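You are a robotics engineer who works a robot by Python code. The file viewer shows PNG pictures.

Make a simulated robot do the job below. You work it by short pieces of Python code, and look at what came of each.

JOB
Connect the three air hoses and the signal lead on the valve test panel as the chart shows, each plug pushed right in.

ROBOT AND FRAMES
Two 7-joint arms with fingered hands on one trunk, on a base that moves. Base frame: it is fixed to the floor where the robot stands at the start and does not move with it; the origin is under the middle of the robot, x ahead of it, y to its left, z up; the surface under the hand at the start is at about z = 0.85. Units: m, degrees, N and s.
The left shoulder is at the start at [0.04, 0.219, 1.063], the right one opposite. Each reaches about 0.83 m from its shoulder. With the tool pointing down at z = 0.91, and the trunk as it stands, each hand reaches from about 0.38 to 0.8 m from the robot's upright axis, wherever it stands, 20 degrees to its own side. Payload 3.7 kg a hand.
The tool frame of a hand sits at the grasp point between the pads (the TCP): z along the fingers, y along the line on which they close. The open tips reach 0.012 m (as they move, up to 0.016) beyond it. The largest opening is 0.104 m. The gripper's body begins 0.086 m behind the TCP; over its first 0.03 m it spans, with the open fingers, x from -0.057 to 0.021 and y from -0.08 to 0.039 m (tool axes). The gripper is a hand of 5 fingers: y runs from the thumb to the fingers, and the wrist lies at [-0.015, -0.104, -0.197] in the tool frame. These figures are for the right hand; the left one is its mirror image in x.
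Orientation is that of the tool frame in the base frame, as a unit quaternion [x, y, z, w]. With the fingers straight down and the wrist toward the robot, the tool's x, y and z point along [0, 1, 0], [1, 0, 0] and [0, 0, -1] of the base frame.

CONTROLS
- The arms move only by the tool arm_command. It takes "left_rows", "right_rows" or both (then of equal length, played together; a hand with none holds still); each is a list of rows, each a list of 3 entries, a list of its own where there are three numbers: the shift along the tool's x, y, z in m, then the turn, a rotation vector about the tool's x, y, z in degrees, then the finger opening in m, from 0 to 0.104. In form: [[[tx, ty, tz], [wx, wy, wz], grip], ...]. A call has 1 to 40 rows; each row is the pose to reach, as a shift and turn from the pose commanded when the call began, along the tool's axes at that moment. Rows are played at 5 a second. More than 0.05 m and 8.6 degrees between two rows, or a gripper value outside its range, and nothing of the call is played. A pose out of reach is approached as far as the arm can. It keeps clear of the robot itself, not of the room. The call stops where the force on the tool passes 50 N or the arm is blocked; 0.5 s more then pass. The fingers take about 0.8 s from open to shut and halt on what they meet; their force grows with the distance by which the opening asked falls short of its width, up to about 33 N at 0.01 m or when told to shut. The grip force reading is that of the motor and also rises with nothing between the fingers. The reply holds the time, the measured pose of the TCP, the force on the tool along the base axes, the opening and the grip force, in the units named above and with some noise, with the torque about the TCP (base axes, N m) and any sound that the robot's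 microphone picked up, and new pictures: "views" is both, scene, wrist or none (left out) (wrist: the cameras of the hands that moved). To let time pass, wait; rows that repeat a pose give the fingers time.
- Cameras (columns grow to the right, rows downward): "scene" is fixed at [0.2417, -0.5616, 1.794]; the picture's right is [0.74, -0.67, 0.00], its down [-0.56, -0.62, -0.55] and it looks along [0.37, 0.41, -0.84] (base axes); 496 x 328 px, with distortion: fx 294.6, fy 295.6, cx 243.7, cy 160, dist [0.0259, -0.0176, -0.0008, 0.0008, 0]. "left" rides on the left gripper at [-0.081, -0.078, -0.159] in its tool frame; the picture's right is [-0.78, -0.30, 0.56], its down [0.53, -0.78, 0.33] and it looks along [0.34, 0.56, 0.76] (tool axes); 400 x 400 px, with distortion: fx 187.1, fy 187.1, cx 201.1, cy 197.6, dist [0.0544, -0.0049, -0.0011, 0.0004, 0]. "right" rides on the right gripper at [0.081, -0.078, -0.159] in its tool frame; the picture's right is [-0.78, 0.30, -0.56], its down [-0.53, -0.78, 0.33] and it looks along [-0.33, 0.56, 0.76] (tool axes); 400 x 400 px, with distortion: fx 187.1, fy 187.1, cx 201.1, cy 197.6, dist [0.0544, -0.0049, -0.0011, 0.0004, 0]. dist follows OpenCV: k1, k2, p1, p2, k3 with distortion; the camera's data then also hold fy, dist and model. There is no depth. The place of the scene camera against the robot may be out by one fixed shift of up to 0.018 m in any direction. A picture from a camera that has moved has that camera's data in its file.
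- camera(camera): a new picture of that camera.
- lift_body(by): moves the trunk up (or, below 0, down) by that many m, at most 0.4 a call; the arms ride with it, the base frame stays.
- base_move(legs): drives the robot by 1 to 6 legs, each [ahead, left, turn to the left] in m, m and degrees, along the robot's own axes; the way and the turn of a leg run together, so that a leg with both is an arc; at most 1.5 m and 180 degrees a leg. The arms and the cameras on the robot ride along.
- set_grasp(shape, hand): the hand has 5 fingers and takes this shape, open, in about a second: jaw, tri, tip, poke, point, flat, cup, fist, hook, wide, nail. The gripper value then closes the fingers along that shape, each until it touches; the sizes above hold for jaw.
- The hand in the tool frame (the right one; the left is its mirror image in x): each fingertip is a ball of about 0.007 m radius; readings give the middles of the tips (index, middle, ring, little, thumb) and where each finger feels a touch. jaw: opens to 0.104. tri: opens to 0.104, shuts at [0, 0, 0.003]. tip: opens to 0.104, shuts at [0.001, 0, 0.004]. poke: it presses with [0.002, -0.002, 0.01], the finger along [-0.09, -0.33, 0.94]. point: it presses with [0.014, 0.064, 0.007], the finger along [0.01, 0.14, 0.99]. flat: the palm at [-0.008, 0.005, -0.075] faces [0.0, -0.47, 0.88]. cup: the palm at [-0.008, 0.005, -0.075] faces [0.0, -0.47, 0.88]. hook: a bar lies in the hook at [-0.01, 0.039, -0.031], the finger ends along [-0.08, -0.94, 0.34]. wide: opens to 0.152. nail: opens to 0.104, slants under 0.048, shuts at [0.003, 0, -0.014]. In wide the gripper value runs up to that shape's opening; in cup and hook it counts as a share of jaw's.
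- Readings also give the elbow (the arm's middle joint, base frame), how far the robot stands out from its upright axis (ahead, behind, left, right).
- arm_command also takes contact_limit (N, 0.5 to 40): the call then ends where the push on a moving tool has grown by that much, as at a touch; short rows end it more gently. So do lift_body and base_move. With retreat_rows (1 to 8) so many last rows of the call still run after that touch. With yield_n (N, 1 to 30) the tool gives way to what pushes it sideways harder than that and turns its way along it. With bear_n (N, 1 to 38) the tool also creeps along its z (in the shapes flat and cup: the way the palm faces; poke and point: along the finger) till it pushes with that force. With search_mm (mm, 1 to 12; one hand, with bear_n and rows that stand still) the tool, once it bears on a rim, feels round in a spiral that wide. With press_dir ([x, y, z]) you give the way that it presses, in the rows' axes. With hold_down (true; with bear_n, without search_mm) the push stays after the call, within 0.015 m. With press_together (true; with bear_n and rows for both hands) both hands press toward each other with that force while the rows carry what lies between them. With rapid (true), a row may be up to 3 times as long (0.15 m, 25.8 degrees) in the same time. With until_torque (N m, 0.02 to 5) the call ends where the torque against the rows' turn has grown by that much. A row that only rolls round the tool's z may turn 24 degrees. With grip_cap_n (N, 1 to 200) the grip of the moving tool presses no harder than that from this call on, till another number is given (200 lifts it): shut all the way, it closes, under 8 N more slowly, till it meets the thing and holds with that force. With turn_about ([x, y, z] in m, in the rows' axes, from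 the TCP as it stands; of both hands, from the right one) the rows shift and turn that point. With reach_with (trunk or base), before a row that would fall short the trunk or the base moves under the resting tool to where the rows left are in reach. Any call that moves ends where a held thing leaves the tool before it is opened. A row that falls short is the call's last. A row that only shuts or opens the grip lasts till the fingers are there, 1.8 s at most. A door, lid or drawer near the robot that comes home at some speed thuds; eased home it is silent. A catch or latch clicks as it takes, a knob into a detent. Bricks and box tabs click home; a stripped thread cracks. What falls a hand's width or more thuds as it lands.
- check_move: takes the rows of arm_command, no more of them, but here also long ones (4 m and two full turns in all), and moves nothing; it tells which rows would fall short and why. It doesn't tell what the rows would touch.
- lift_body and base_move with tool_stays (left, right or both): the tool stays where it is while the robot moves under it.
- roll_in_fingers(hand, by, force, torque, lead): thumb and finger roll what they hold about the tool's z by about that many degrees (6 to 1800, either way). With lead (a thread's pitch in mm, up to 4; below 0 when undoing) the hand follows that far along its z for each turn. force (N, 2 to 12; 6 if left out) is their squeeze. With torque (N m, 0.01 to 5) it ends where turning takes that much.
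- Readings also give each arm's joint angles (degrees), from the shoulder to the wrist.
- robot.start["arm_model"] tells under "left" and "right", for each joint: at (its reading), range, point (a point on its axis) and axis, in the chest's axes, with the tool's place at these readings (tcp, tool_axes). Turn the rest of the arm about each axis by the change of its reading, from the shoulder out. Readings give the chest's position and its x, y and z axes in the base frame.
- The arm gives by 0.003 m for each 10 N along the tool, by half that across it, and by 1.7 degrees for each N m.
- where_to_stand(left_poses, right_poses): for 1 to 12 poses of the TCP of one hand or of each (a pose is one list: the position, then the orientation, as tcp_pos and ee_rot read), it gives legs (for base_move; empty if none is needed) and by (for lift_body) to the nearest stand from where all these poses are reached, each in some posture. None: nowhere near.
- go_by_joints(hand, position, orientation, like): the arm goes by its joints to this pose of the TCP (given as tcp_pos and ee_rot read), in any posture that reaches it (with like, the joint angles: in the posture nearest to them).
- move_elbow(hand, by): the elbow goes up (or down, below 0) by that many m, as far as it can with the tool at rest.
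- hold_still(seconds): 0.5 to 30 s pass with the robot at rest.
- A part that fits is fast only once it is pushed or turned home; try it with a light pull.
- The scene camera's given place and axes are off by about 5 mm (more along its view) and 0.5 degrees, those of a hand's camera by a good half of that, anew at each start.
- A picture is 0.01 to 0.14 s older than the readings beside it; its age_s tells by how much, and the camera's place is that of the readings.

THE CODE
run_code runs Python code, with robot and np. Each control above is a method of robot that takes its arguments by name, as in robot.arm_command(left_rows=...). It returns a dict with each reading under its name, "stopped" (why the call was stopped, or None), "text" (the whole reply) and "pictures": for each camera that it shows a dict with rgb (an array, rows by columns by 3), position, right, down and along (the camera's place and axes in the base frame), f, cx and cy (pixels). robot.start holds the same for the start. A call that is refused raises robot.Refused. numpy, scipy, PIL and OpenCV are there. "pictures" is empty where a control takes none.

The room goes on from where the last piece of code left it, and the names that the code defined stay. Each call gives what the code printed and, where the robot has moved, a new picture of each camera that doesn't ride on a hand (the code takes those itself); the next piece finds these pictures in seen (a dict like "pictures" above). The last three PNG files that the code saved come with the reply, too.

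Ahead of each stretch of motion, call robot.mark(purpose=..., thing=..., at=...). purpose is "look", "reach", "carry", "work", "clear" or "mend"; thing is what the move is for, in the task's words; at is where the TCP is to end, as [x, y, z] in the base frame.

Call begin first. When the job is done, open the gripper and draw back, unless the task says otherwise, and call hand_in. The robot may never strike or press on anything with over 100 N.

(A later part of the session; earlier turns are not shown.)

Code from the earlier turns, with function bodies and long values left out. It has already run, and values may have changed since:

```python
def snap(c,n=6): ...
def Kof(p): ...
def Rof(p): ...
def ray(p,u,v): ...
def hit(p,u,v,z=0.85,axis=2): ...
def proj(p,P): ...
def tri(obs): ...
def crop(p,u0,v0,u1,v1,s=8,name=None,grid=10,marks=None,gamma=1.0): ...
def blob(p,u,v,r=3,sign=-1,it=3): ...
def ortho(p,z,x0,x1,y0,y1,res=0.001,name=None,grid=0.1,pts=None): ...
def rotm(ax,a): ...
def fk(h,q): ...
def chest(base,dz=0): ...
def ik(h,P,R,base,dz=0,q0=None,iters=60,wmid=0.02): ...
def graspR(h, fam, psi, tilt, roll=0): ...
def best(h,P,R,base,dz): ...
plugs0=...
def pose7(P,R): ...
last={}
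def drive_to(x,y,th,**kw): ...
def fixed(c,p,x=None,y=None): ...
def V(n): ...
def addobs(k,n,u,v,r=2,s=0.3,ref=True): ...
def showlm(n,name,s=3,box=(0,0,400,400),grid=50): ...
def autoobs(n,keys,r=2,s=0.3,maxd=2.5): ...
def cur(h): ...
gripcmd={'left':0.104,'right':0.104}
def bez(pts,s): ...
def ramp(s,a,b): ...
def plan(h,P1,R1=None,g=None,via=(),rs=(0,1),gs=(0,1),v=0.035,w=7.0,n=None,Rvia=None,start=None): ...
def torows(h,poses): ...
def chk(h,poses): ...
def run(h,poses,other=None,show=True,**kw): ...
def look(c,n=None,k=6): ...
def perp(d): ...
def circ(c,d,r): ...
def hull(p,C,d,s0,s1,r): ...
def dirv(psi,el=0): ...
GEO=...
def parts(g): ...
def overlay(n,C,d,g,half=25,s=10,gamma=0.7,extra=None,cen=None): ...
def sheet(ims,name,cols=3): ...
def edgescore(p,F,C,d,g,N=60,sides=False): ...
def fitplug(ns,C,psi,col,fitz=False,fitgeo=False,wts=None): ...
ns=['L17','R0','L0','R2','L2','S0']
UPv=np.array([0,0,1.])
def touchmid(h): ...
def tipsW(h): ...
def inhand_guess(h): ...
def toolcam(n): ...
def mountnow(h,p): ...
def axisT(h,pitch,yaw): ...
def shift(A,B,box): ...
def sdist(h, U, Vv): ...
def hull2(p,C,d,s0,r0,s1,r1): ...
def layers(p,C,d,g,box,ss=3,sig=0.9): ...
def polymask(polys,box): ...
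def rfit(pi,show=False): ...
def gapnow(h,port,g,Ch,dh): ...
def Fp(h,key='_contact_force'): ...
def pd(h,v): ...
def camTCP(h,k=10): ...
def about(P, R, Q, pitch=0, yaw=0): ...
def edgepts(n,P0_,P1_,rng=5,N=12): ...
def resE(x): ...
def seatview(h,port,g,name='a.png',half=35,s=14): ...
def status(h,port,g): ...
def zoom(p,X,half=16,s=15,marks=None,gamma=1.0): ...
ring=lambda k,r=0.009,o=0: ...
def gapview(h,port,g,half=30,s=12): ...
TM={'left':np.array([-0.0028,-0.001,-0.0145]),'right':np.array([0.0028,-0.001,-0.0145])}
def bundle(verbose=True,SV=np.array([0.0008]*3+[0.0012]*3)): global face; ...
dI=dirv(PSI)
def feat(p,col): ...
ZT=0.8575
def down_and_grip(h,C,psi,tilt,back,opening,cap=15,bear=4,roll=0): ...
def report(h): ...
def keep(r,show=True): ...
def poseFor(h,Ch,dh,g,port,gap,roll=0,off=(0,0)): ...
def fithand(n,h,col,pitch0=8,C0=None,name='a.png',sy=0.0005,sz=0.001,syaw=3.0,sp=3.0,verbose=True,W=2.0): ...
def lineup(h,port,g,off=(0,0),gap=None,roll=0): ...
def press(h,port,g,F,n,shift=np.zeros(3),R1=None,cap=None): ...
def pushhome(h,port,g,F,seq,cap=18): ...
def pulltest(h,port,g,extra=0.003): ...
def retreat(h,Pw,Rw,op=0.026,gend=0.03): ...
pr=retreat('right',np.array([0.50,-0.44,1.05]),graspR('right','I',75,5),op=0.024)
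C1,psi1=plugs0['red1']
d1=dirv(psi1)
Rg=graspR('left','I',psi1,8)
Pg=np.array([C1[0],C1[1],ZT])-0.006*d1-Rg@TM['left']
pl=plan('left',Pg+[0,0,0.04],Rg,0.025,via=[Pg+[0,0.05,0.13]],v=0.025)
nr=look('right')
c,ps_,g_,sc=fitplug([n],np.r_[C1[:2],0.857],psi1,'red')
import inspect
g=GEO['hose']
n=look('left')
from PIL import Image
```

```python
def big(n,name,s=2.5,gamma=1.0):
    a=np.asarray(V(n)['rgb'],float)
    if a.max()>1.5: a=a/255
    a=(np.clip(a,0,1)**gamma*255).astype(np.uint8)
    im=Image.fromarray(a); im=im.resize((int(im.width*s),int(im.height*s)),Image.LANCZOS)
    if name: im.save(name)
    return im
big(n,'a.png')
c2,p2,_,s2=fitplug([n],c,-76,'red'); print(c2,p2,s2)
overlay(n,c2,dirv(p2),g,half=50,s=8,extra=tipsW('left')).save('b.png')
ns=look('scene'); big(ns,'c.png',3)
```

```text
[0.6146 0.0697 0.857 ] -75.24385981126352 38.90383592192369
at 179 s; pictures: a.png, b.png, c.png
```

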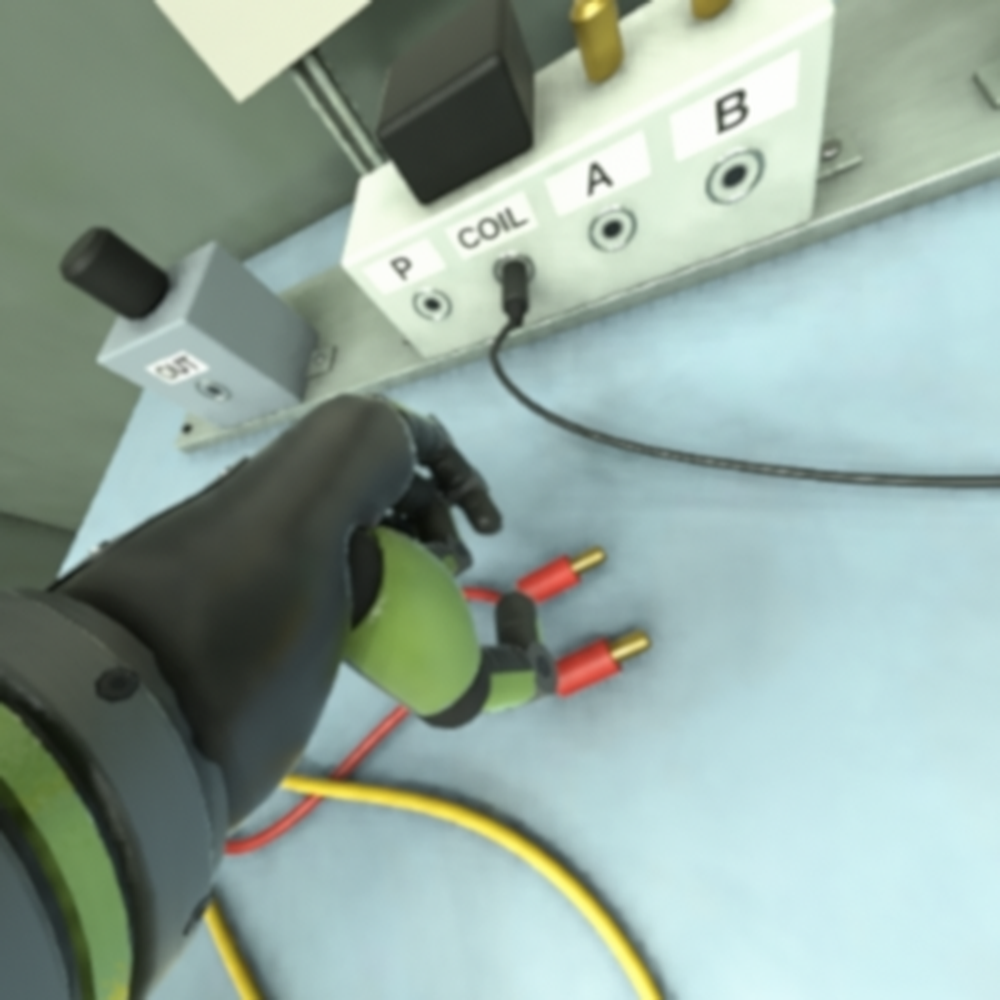

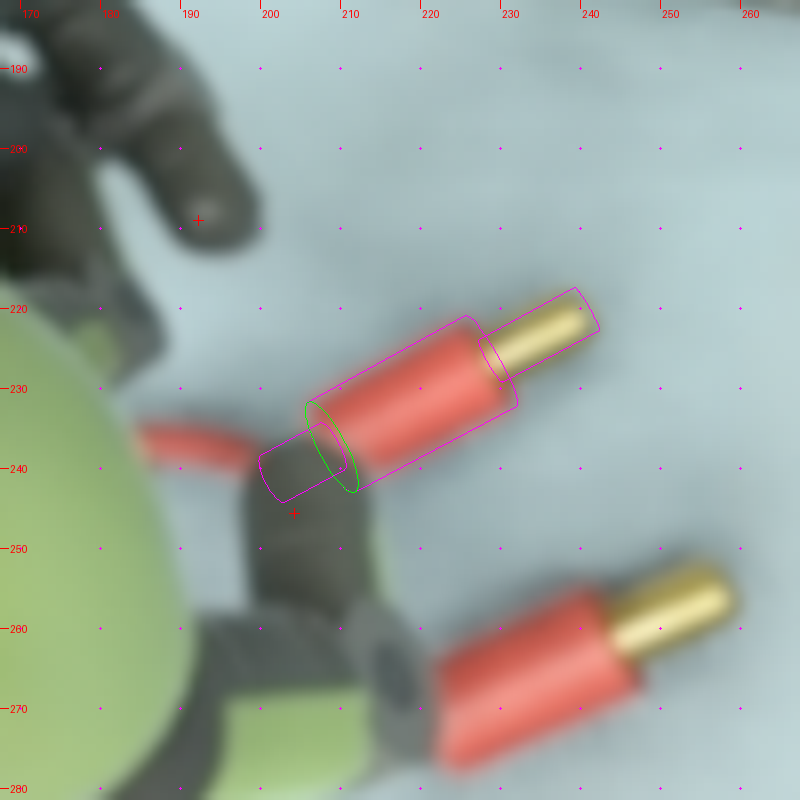

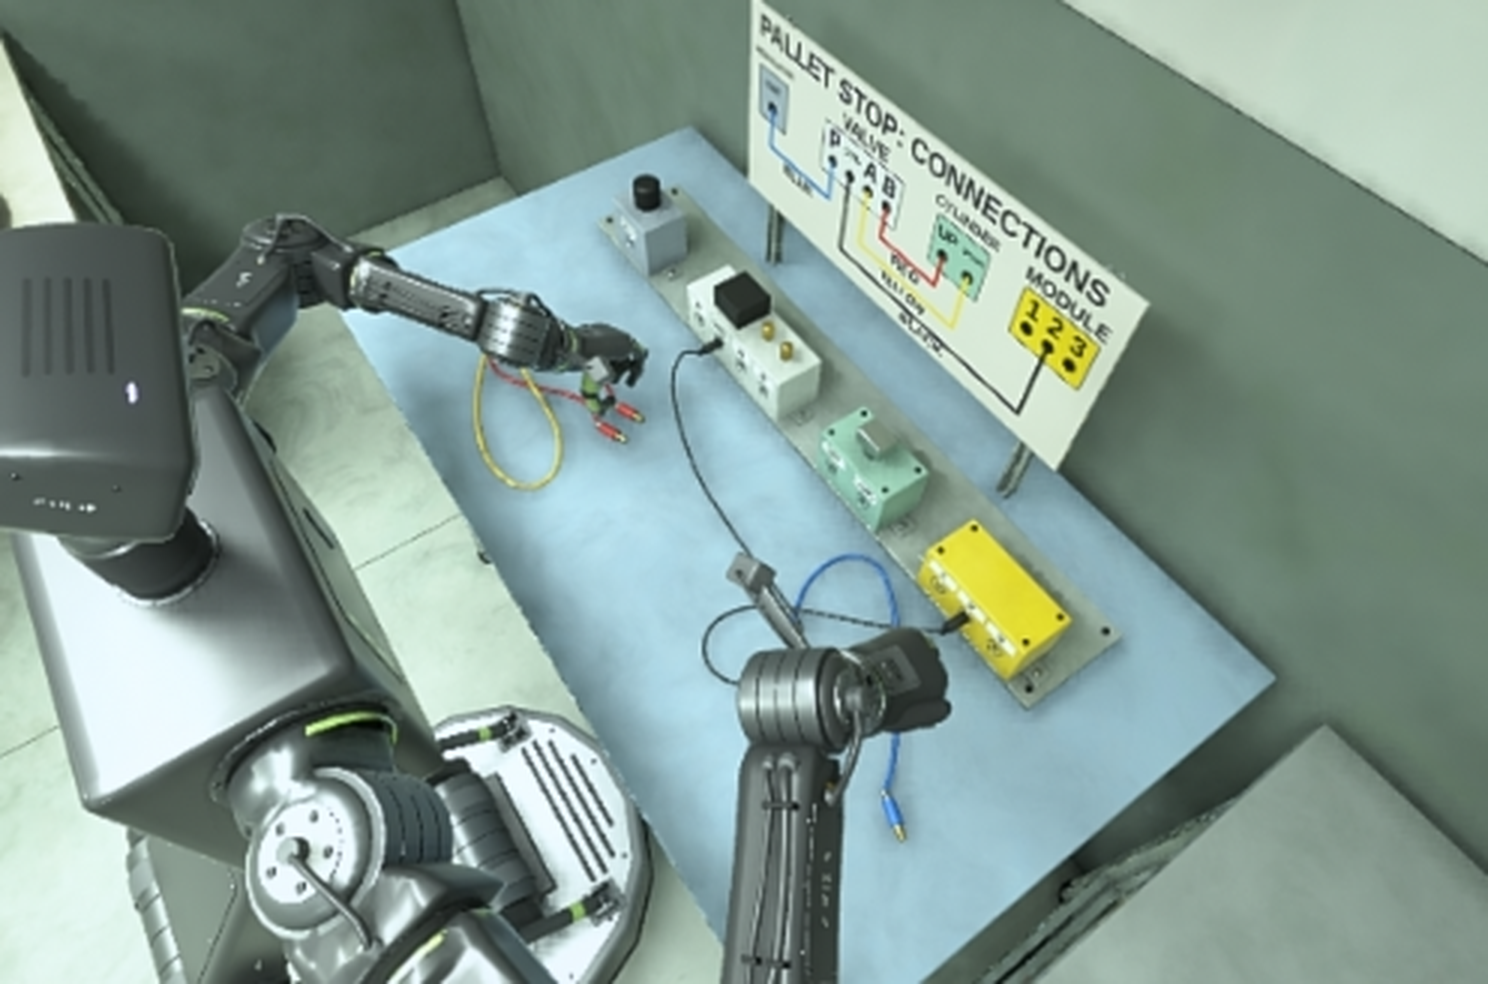

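```python
c=c2
ok=down_and_grip('left',c,-75.6,8,0.0065,0.025)
print(ok); report('left')
n=look('left'); overlay(n,c,dirv(-75.6),g,half=40,s=10,extra=tipsW('left')).save('a.png')
```

```text
above by [ 1.  -1.4  9.6]
stopped tips [array([0.6324, 0.0802, 0.8668]), array([0.594 , 0.0695, 0.8687])] touch [None, None, None, None, [-0.0002, -0.0382, -0.0113]]
False
left tcp [0.6133, 0.0754, 0.853] F [-0.2  0.4  1. ] w 0.0256 gf 0.0 touch [None, None, None, None, [-0.0002, -0.0382, -0.0113]] tips [-0.0021, 0.0197, -0.0137] [-0.003, -0.0202, -0.0154] q [46.6, 55.5, -66.5, 118.9, 26.9, -77.8, 88.1] stop stopped in row 2 (left hand): the force on the tool changed by as much as was asked; the commanded pose now lies on the row's line, as far along as the tool got []
at 181 s; pictures: scene, a.png
```

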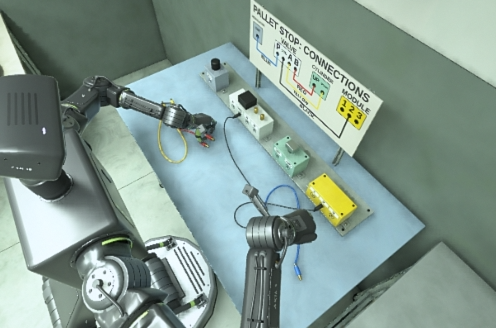

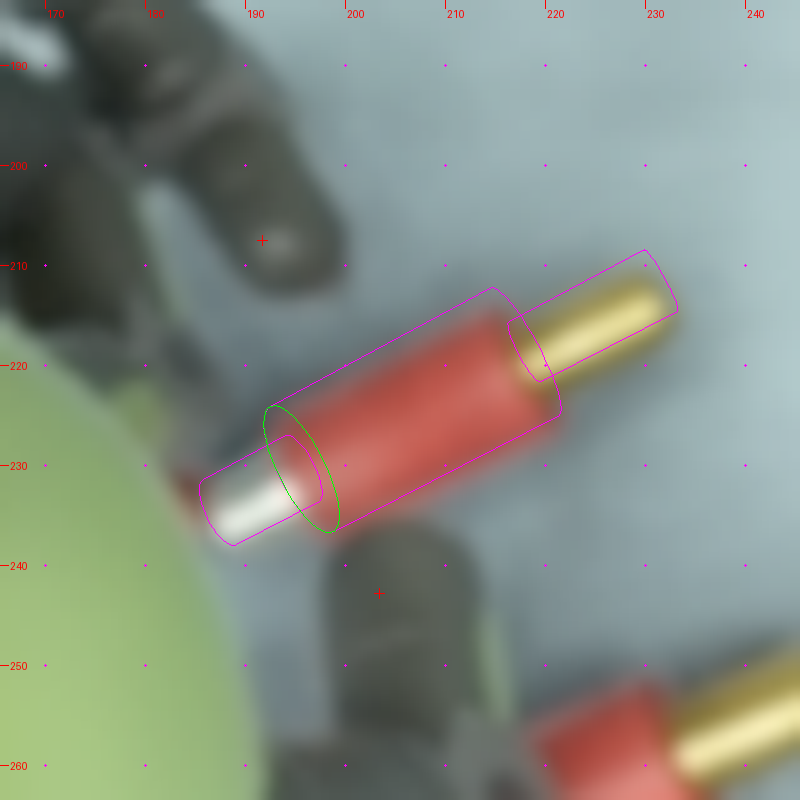

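```python
p=toolcam(n)
crop(p,150,160,250,300,8,None,grid=10,gamma=0.5).save('a.png')
def hitx(p,u,v,x):
    import cv2
    K=np.array([[187.1,0,201.1],[0,187.1,197.6],[0,0,1]]); q=cv2.undistortPoints(np.array([[[u,v]]],float),K,np.array([0.0544,-0.0049,-0.0011,0.0004,0]))[0,0]
    d=np.array(p['along'])+q[0]*np.array(p['right'])+q[1]*np.array(p['down']); o=np.array(p['position'])
    return o+d*(x-o[0])/d[0]
for uv in [(192,207),(185,195),(178,183),(172,172),(205,243),(207,268)]:
    print(uv,np.round(hitx(p,*uv,-0.003),4))
print(last['left_fingertips'])
nr=look('right'); big(nr,'b.png')
ns=look('scene'); crop(V(ns),180,105,230,155,16,None,grid=10,gamma=0.6).save('c.png')
```

```text
(192, 207) [-0.003   0.0197 -0.0152]
(185, 195) [-0.003   0.0326 -0.0213]
(178, 183) [-0.003   0.0459 -0.0276]
(172, 172) [-0.003   0.0588 -0.0327]
(205, 243) [-0.003  -0.0194 -0.0133]
(207, 268) [-0.003  -0.0423 -0.0234]
[[-0.0021, 0.0197, -0.0137], [0.0098, -0.0048, -0.0472], [0.0247, -0.007, -0.0565], [0.0362, -0.0094, -0.0614], [-0.003, -0.0202, -0.0154]]
at 181 s; pictures: a.png, b.png, c.png
```

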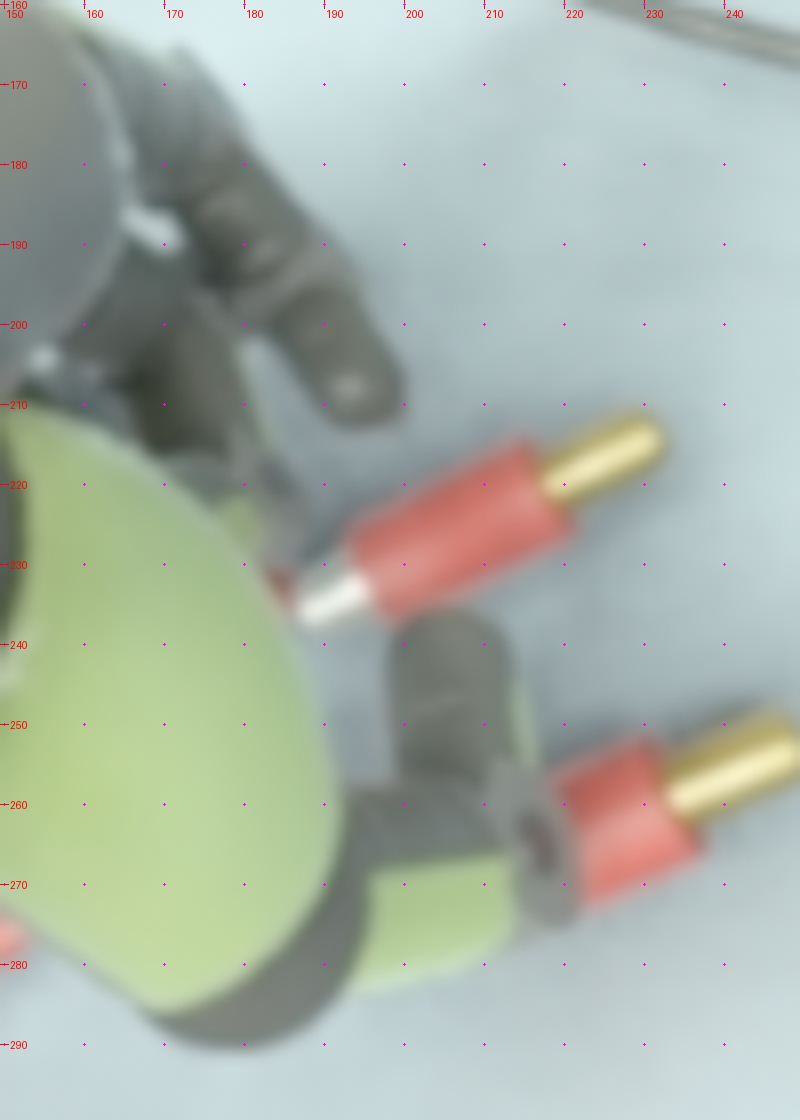

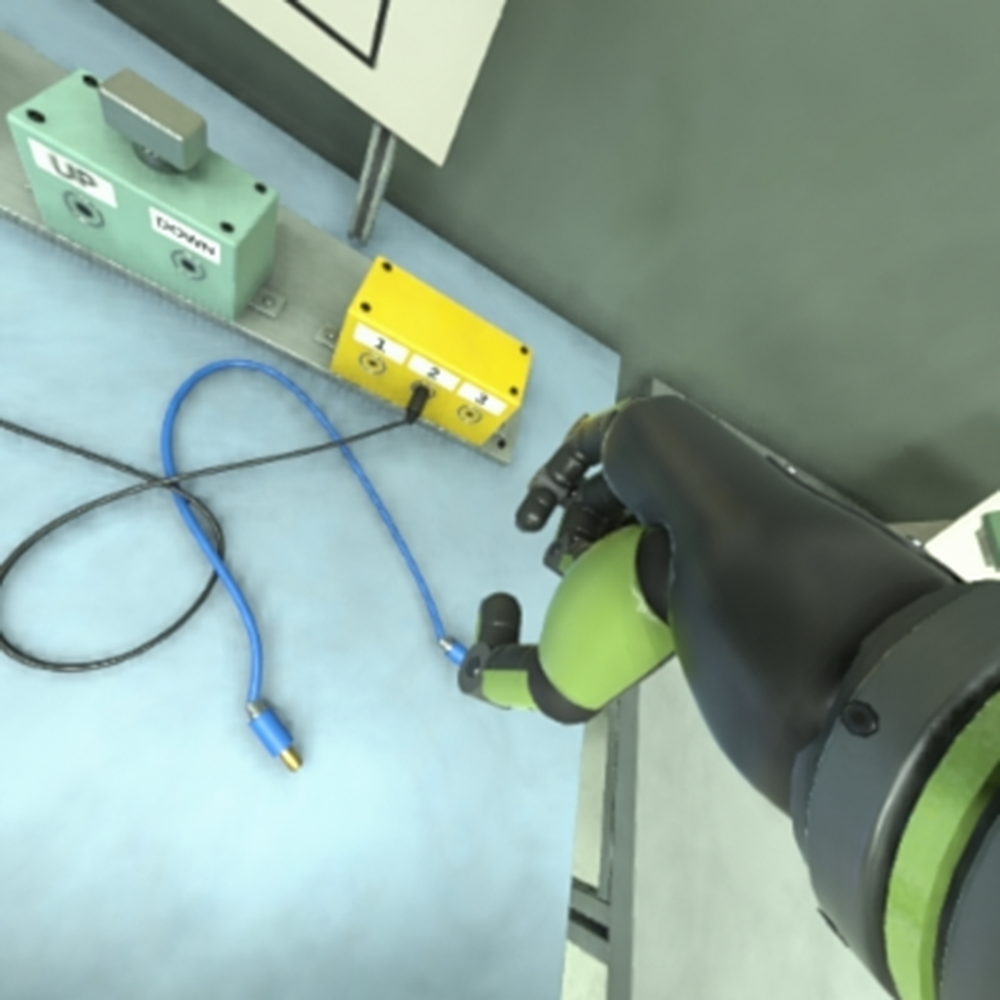

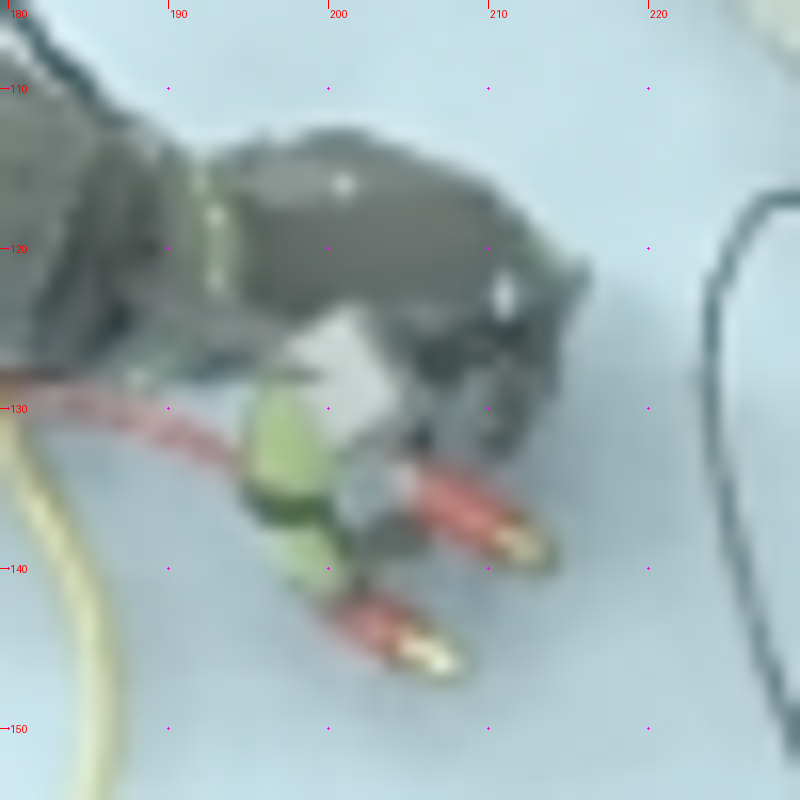

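```python
print(n)
for nn in ['L84',n]:
    a=fitplug([nn],c,-76,'red'); b=fitplug([nn],np.array([0.576,0.061,0.857]),-76,'red'); print(nn,a[0],a[1],a[3],'|',b[0],b[1],b[3])
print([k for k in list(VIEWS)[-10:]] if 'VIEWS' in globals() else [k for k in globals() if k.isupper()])
im1=overlay('L84',fitplug(['L84'],np.array([0.576,0.061,0.857]),-76,'red')[0],dirv(-76),g,half=40,s=8)
im2=overlay(n,b[0],dirv(b[1]),g,half=40,s=8)
im=Image.new('RGB',(1280,640)); im.paste(im1,(0,0)); im.paste(im2,(640,0)); im.save('a.png')
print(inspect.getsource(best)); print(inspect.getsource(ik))
```

```text
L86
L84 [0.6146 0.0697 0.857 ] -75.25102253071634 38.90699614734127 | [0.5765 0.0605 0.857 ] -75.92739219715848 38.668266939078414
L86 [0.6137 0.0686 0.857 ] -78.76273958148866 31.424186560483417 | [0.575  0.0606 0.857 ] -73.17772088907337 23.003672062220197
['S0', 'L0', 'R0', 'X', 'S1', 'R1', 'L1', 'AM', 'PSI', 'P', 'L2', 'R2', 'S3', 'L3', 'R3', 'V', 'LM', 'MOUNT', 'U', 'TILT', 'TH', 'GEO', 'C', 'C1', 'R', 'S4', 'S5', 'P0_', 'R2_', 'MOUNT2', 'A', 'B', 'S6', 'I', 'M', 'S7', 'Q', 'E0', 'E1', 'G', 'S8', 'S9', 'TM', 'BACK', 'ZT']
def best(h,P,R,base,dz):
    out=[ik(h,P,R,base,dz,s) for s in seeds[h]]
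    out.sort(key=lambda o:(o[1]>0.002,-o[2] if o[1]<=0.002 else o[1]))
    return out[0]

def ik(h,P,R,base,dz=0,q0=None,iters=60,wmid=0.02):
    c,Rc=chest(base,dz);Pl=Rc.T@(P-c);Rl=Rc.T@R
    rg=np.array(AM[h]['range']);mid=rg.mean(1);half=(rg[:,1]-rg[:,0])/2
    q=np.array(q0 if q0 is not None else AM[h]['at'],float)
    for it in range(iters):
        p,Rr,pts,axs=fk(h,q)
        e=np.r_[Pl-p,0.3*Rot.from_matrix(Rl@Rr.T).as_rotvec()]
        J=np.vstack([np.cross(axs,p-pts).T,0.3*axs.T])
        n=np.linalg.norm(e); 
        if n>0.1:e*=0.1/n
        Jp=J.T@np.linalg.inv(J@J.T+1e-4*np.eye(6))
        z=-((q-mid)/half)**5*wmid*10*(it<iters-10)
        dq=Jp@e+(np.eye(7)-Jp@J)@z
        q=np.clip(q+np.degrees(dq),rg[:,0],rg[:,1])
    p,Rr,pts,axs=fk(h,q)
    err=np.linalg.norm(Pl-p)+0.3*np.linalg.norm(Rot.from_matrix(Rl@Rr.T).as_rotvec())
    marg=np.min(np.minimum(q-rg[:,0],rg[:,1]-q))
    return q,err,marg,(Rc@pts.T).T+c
at 181 s; pictures: a.png
```

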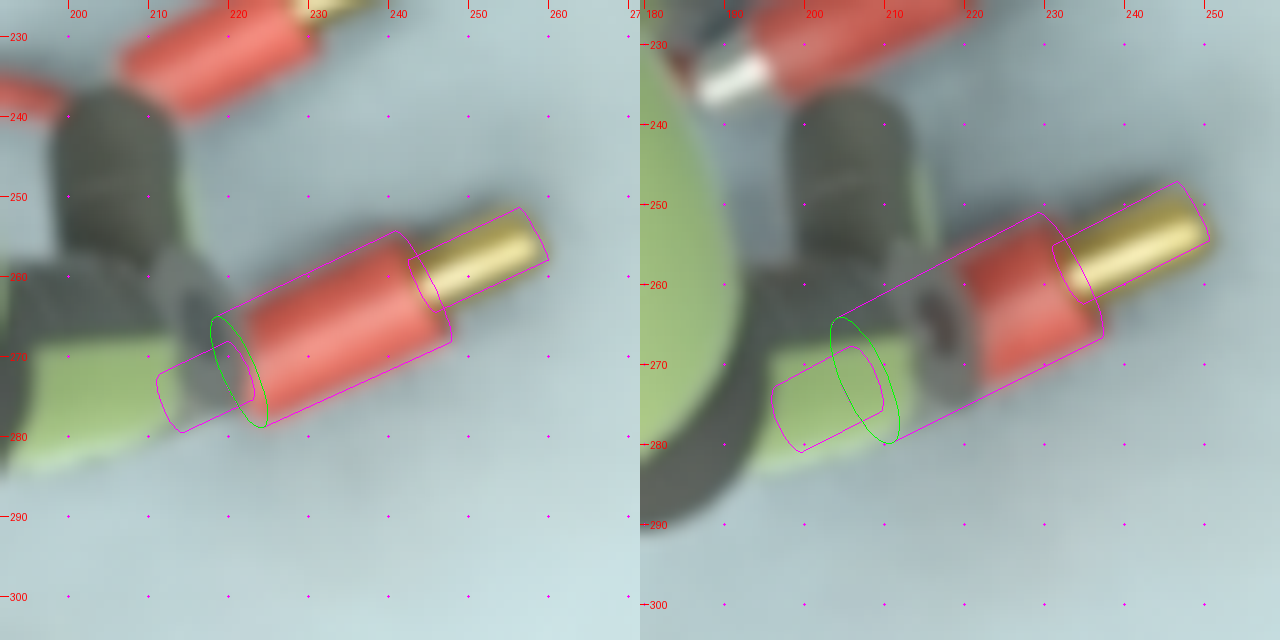

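```python
Ch0=np.array([-0.009,0,-0.0135]); dh0=axisT('left',8,0)
for by in [-0.0876,-0.15,-0.19,-0.22,-0.25,-0.28]:
    bx=0.1175+0.14*(by+0.0876)
    s='base y %.2f: '%by
    for port in ['UP','B']:
        for gap in [0.04,0.0]:
            P,R=poseFor('left',Ch0,dh0,g,port,gap)
            q,e,m,_=best('left',P,R,(bx,by,-7.9),0.118)
            s+=' %s%.2f e%.3f m%.0f'%(port,gap,e,m)
    for psi in [-100,-76,-40]:
        R=graspR('left','I',psi,8); P=np.array([0.62,0.07,0.857])-R@TM['left']
        q,e,m,_=best('left',P,R,(bx,by,-7.9),0.118); s+=' pick%d e%.3f m%.0f'%(psi,e,m)
    print(s)
print(TM,ZT)
```

```text
base y -0.09:  UP0.04 e0.000 m1 UP0.00 e0.038 m3 B0.04 e0.000 m19 B0.00 e0.000 m19 pick-100 e0.000 m31 pick-76 e0.000 m28 pick-40 e0.000 m26
base y -0.15:  UP0.04 e0.000 m15 UP0.00 e0.000 m8 B0.04 e0.000 m20 B0.00 e0.000 m21 pick-100 e0.000 m34 pick-76 e0.000 m29 pick-40 e0.000 m24
base y -0.19:  UP0.04 e0.000 m17 UP0.00 e0.000 m17 B0.04 e0.000 m21 B0.00 e0.000 m23 pick-100 e0.000 m37 pick-76 e0.000 m32 pick-40 e0.000 m24
base y -0.22:  UP0.04 e0.000 m18 UP0.00 e0.000 m19 B0.04 e0.000 m22 B0.00 e0.000 m24 pick-100 e0.000 m41 pick-76 e0.000 m34 pick-40 e0.000 m28
base y -0.25:  UP0.04 e0.000 m19 UP0.00 e0.000 m20 B0.04 e0.000 m23 B0.00 e0.000 m25 pick-100 e0.000 m44 pick-76 e0.000 m37 pick-40 e0.000 m33
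base y -0.28:  UP0.04 e0.000 m20 UP0.00 e0.000 m21 B0.04 e0.000 m23 B0.00 e0.000 m26 pick-100 e0.000 m49 pick-76 e0.000 m40 pick-40 e0.000 m37
{'left': array([-0.0028, -0.001 , -0.0145]), 'right': array([ 0.0028, -0.001 , -0.0145])} 0.8575
at 181 s; pictures: none, as the robot has not moved
```

```python
c=np.array([0.576,0.0605,0.857]); psi=-75.5
Rg=graspR('left','I',psi,8); c_off=c-0.0012*Rg[:,1]*[1,1,0]
Pg=np.array([c_off[0],c_off[1],ZT])-0.0065*dirv(psi)-Rg@TM['left']
robot.mark(purpose='mend',thing='red hose, nearer plug (thumb did not fit between the two plugs)',at=[float(x) for x in Pg])
P,R=cur('left')
Pa=Pg+[0,0,0.017]
run('left',plan('left',Pa,Rg,0.0215,via=[P+[0,0,0.014],Pa+[0,0,0.004]],v=0.018),show=False)
n=look('left'); b=fitplug([n],c,psi,'red'); print(b[0],b[1],b[3]); report('left'); print(tipsW('left'))
overlay(n,b[0],dirv(b[1]),g,half=50,s=8,extra=tipsW('left')).save('a.png')
P,R=cur('left'); print('plug in tool',R.T@(b[0]-P))
```

```text
[0.5769 0.0608 0.857 ] -74.98373906009267 29.075314216269305
left tcp [0.5761, 0.07, 0.8612] F [-0.3 -0.2 -0.4] w 0.0215 gf 0.1 touch None tips [-0.0027, 0.0175, -0.0146] [-0.0018, -0.0178, -0.0151] q [44.4, 57.2, -66.6, 127.1, 24.7, -82.8, 92.1] stop None []
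[array([0.5932, 0.0737, 0.8761]), array([0.5588, 0.0658, 0.8764])]
plug in tool [-0.0085 -0.0015  0.0054]
at 183 s; pictures: scene, a.png
```

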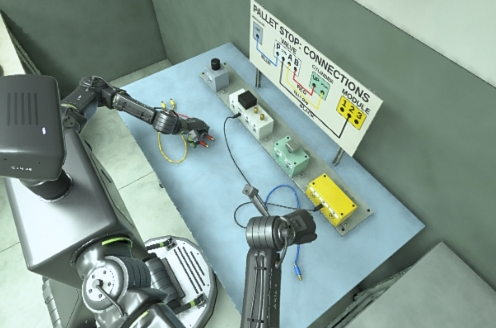

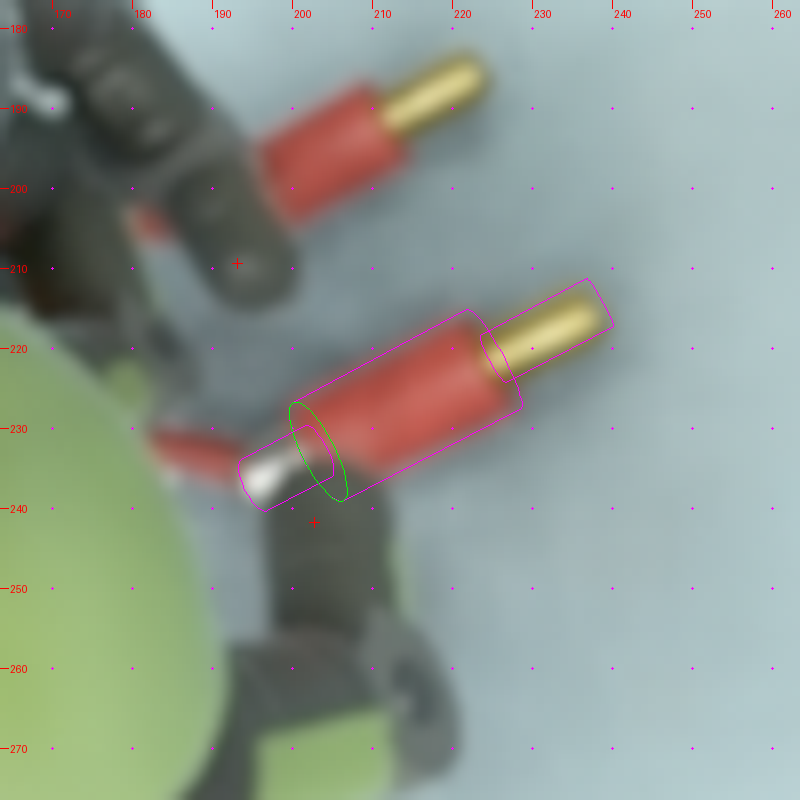

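```python
def touch_and_grip(h,Pg,Rg,opening,cap=15,bear=4,zmax=0.8615):
    P,R=cur(h); H=P[2]-Pg[2]
    rows=[]; z=H
    while z>-0.005:
        z-=0.004 if z>0.009 else 0.0014
        rows.append((Pg+[0,0,z],Rg,opening))
    r=run(h,rows,contact_limit=2.5,show=False)
    t=tipsW(h); print('stopped' if r['stopped'] else 'NO TOUCH','tips',t,'touch',r.get(h+'_touch'))
    if not r['stopped'] or max(t[0][2],t[1][2])>zmax: return False
    P,R=cur(h)
    r=run(h,[(P,R,0.0)]*4,bear_n=bear,press_dir=pd(h,-UPv),grip_cap_n=cap,show=False)
    print('shut w',r[h+'_grip_width'],'gf',r[h+'_grasp_force'],'touch',r.get(h+'_touch'),'tips',r[h+'_fingertips'][0],r[h+'_fingertips'][4])
    return True
robot.mark(purpose='reach',thing='red hose, first plug',at=[float(x) for x in Pg])
Pg2=Pg-0.0012*Rg[:,1]
ok=touch_and_grip('left',Pg2,Rg,0.0215); print(ok); report('left')
n=look('left'); b=fitplug([n],c,psi,'red'); print(b[0],b[1],b[3])
overlay(n,b[0],dirv(b[1]),g,half=40,s=10,extra=tipsW('left')).save('a.png')
```

```text
stopped tips [array([0.5898, 0.0723, 0.8578]), array([0.5547, 0.0643, 0.8582])] touch [None, None, None, None, [0.0018, -0.0212, -0.0065]]
shut w 0.0094 gf 14.8 touch [[-0.0043, 0.0068, -0.0141], None, None, None, [-0.0019, -0.0084, -0.0151]] tips [-0.0052, 0.0107, -0.0136] [-0.0027, -0.012, -0.0164]
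True
left tcp [0.5714, 0.0684, 0.8419] F [-1.2  0.4  4.2] w 0.0094 gf 14.8 touch [[-0.0043, 0.0068, -0.0141], None, None, None, [-0.0019, -0.0084, -0.0151]] tips [-0.0052, 0.0107, -0.0136] [-0.0027, -0.012, -0.0164] q [41.6, 56.5, -67.6, 126.0, 20.8, -80.9, 93.6] stop None []
[0.5722 0.0584 0.857 ] -84.37128405864829 24.76514445891614
at 188 s; pictures: scene, a.png
```

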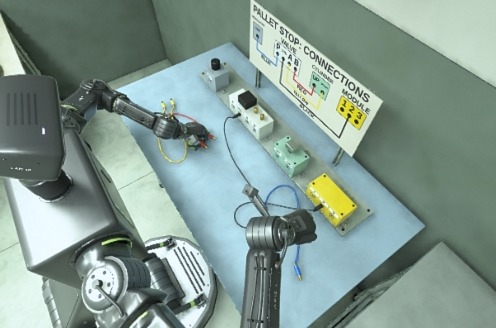

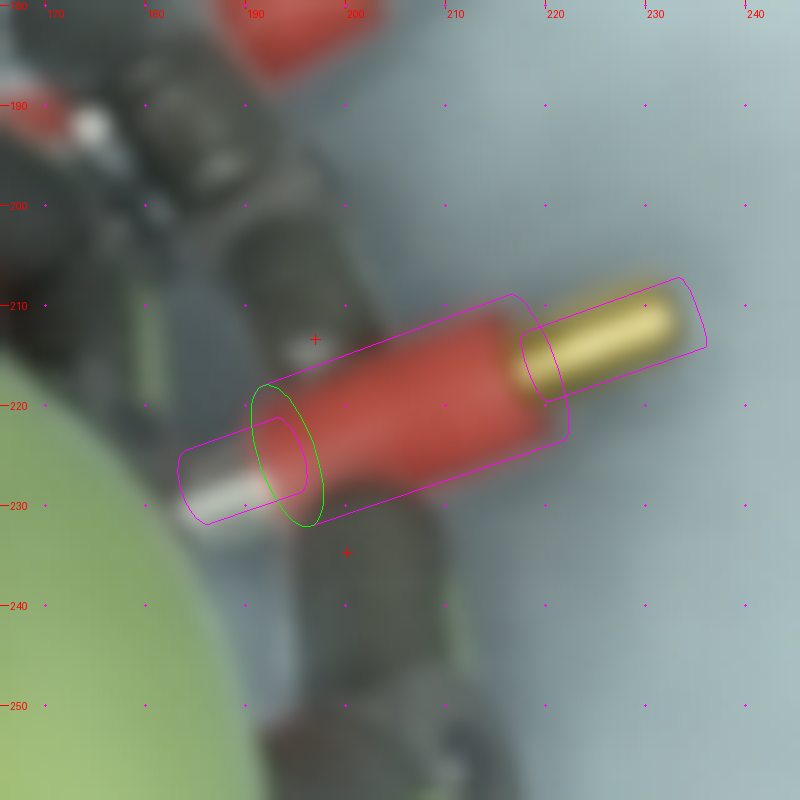

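```python
Pu,Ru=poseFor('left',Ch0,dh0,g,'UP',0.0)
robot.mark(purpose='carry',thing='red hose, plug for cylinder UP',at=[float(x) for x in Pu])
P,R=cur('left')
r=run('left',[(P+[0,0,z],R,0.0) for z in [0.004,0.011,0.02,0.031,0.043,0.053,0.058]],show=False); report('left')
n=look('left'); Ch,dh,im=fithand(n,'left','red',syaw=8)
```

```text
left tcp [0.571, 0.0674, 0.8998] F [-0.3 -0.3 -1. ] w 0.009 gf 15.1 touch [[-0.004, 0.0054, -0.0139], None, None, None, [-0.0034, -0.0076, -0.0151]] tips [-0.0052, 0.0107, -0.0136] [-0.0027, -0.012, -0.0164] q [47.0, 57.5, -62.6, 131.2, 29.5, -88.2, 90.9] stop None []
in hand C [-0.011  -0.0009 -0.0123] pitch 9.3 yaw -1.6 score 24.0 touch mid [-0.0037 -0.0011 -0.0145] tip [-0.0387 -0.0017 -0.0078]
at 190 s; pictures: scene, a.png
```

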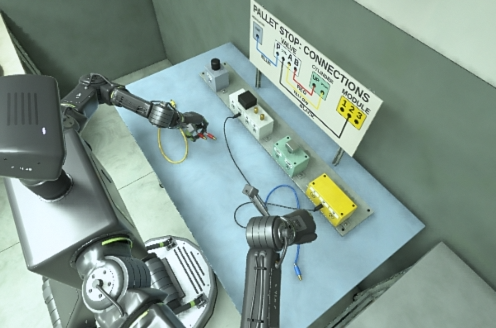

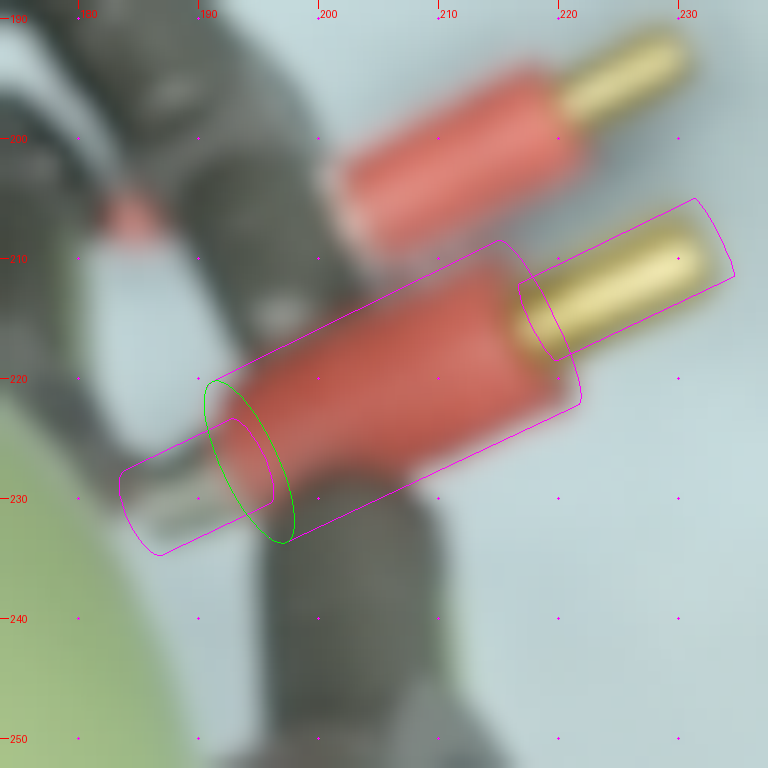

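```python
r=drive_to(0.099,-0.22,-7.9); print(last['robot x, y, heading']); report('left')
n=look('left'); Ch,dh,im=fithand(n,'left','red',syaw=8)
Pp,Rp=poseFor('left',Ch,dh,g,'UP',0.035)
P,R=cur('left')
poses=plan('left',Pp,Rp,0.0,via=[P+[0.01,-0.07,0.005],Pp-dI*0.05+UPv*0.005],v=0.024,w=5,rs=(0,0.9))
chk('left',poses)
big(n,'b.png',2)
```

```text
t 192.1 stopped: None
  left [0.5526, -0.0691, 0.899] F [0.0, -0.6, -0.4] T [0.01, -0.01, 0.01] w 0.009 gf 15.2 q [47.0, 57.4, -62.7, 131.2, 29.4, -88.2, 90.9]
  right [0.4816, -0.5764, 1.0508] F [0.9, -1.1, 0.8] T [-0.03, 0.01, -0.02] w 0.0295 gf 0.1 q [108.4, 78.2, -97.1, 128.1, 70.6, -73.0, 61.8]
  >> left_touch: [[-0.0038, 0.0056, -0.0147], -, -, -, [-0.0039, -0.0076, -0.0156]]
[0.0968, -0.22, -8.0]
left tcp [0.5526, -0.0691, 0.899] F [ 0.1 -0.6 -0.4] w 0.009 gf 15.2 touch [[-0.0038, 0.0056, -0.0147], None, None, None, [-0.0039, -0.0076, -0.0156]] tips [-0.0052, 0.0107, -0.0136] [-0.0027, -0.012, -0.0164] q [47.0, 57.4, -62.7, 131.2, 29.4, -88.2, 90.9] stop None []
in hand C [-0.0115 -0.0009 -0.0124] pitch 10.9 yaw 0.0 score 28.3 touch mid [-0.0039 -0.001  -0.0152] tip [-0.039  -0.0009 -0.0071]
17 rows: every row is in reach
left fingertips at the last pose, as now bent (base frame): [[0.678, -0.172, 0.9], [0.655, -0.182, 0.941], [0.637, -0.182, 0.944], [0.624, -0.182, 0.947], [0.673, -0.196, 0.902]]
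at 192 s; pictures: scene, a.png, b.png
```

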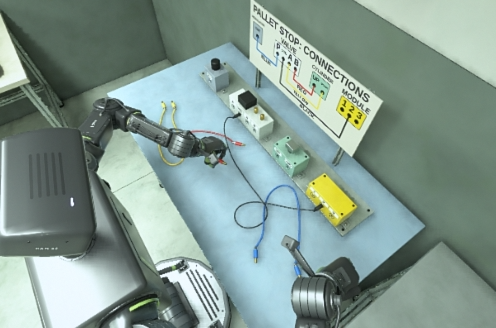

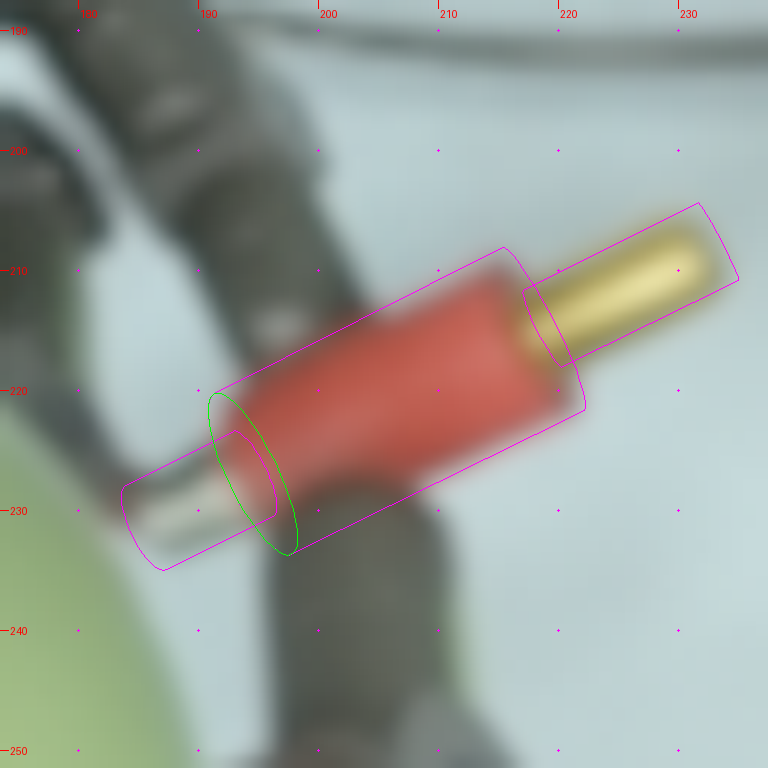

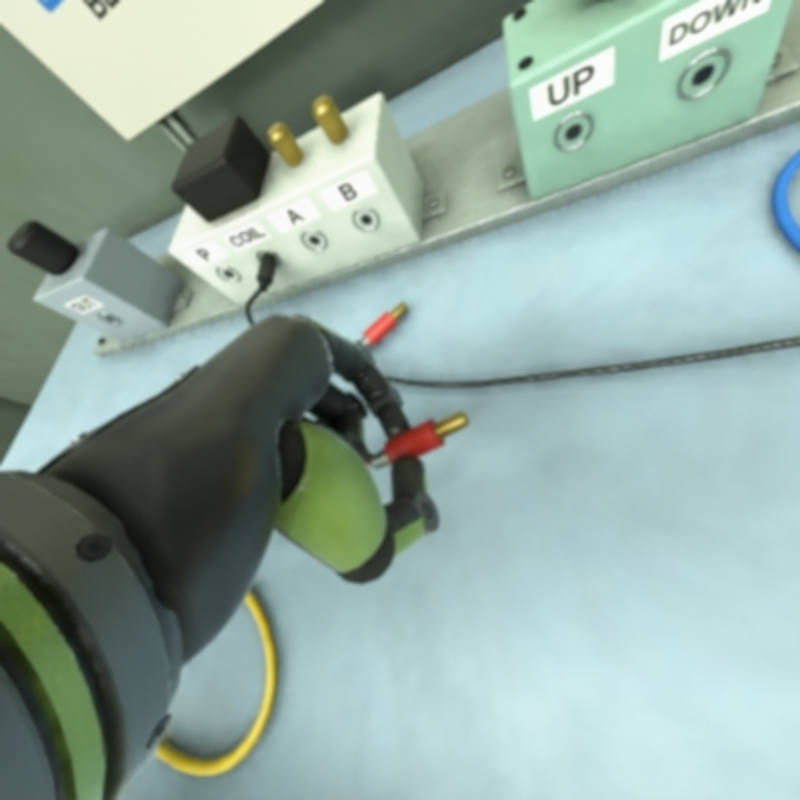

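```python
ns=look('scene'); ortho(V(ns),0.855,0.35,0.85,-0.35,0.45,0.001,'a.png',0.05)
print(hit(V(n),191,163,0.857))
b=fitplug([n],hit(V(n),191,163,0.857),-45,'red'); print(b[0],b[1],b[3])
```

```text
[ 0.6817 -0.0362  0.857 ]
[ 0.6809 -0.0342  0.857 ] -59.74157406197288 40.897722407917705
at 192 s; pictures: a.png
```

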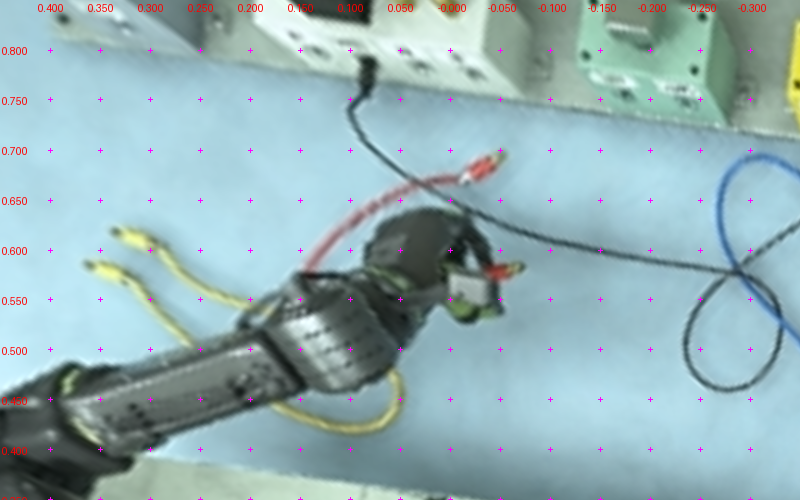

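```python
r=run('left',poses,show=False); report('left')
n=look('left'); Ch,dh,im=fithand(n,'left','red',syaw=8,pitch0=9)
showlm(n,'b.png')
ns=look('scene'); ortho(V(ns),0.855,0.35,0.85,-0.35,0.45,0.001,'c.png',0.05)
```

```text
left tcp [0.6736, -0.1827, 0.8849] F [-0.   0.2  0.1] w 0.009 gf 15.0 touch [[-0.0049, 0.0065, -0.0137], None, None, None, [-0.0041, -0.0083, -0.0151]] tips [-0.0046, 0.0097, -0.0142] [-0.004, -0.0129, -0.0161] q [73.2, 10.1, -84.3, 69.1, 45.0, -112.7, 147.6] stop None []
in hand C [-0.012  -0.0011 -0.0122] pitch 10.5 yaw 4.5 score 26.0 touch mid [-0.0045 -0.0009 -0.0144] tip [-0.0394  0.0011 -0.0071]
at 196 s; pictures: scene, a.png, b.png, c.png
```

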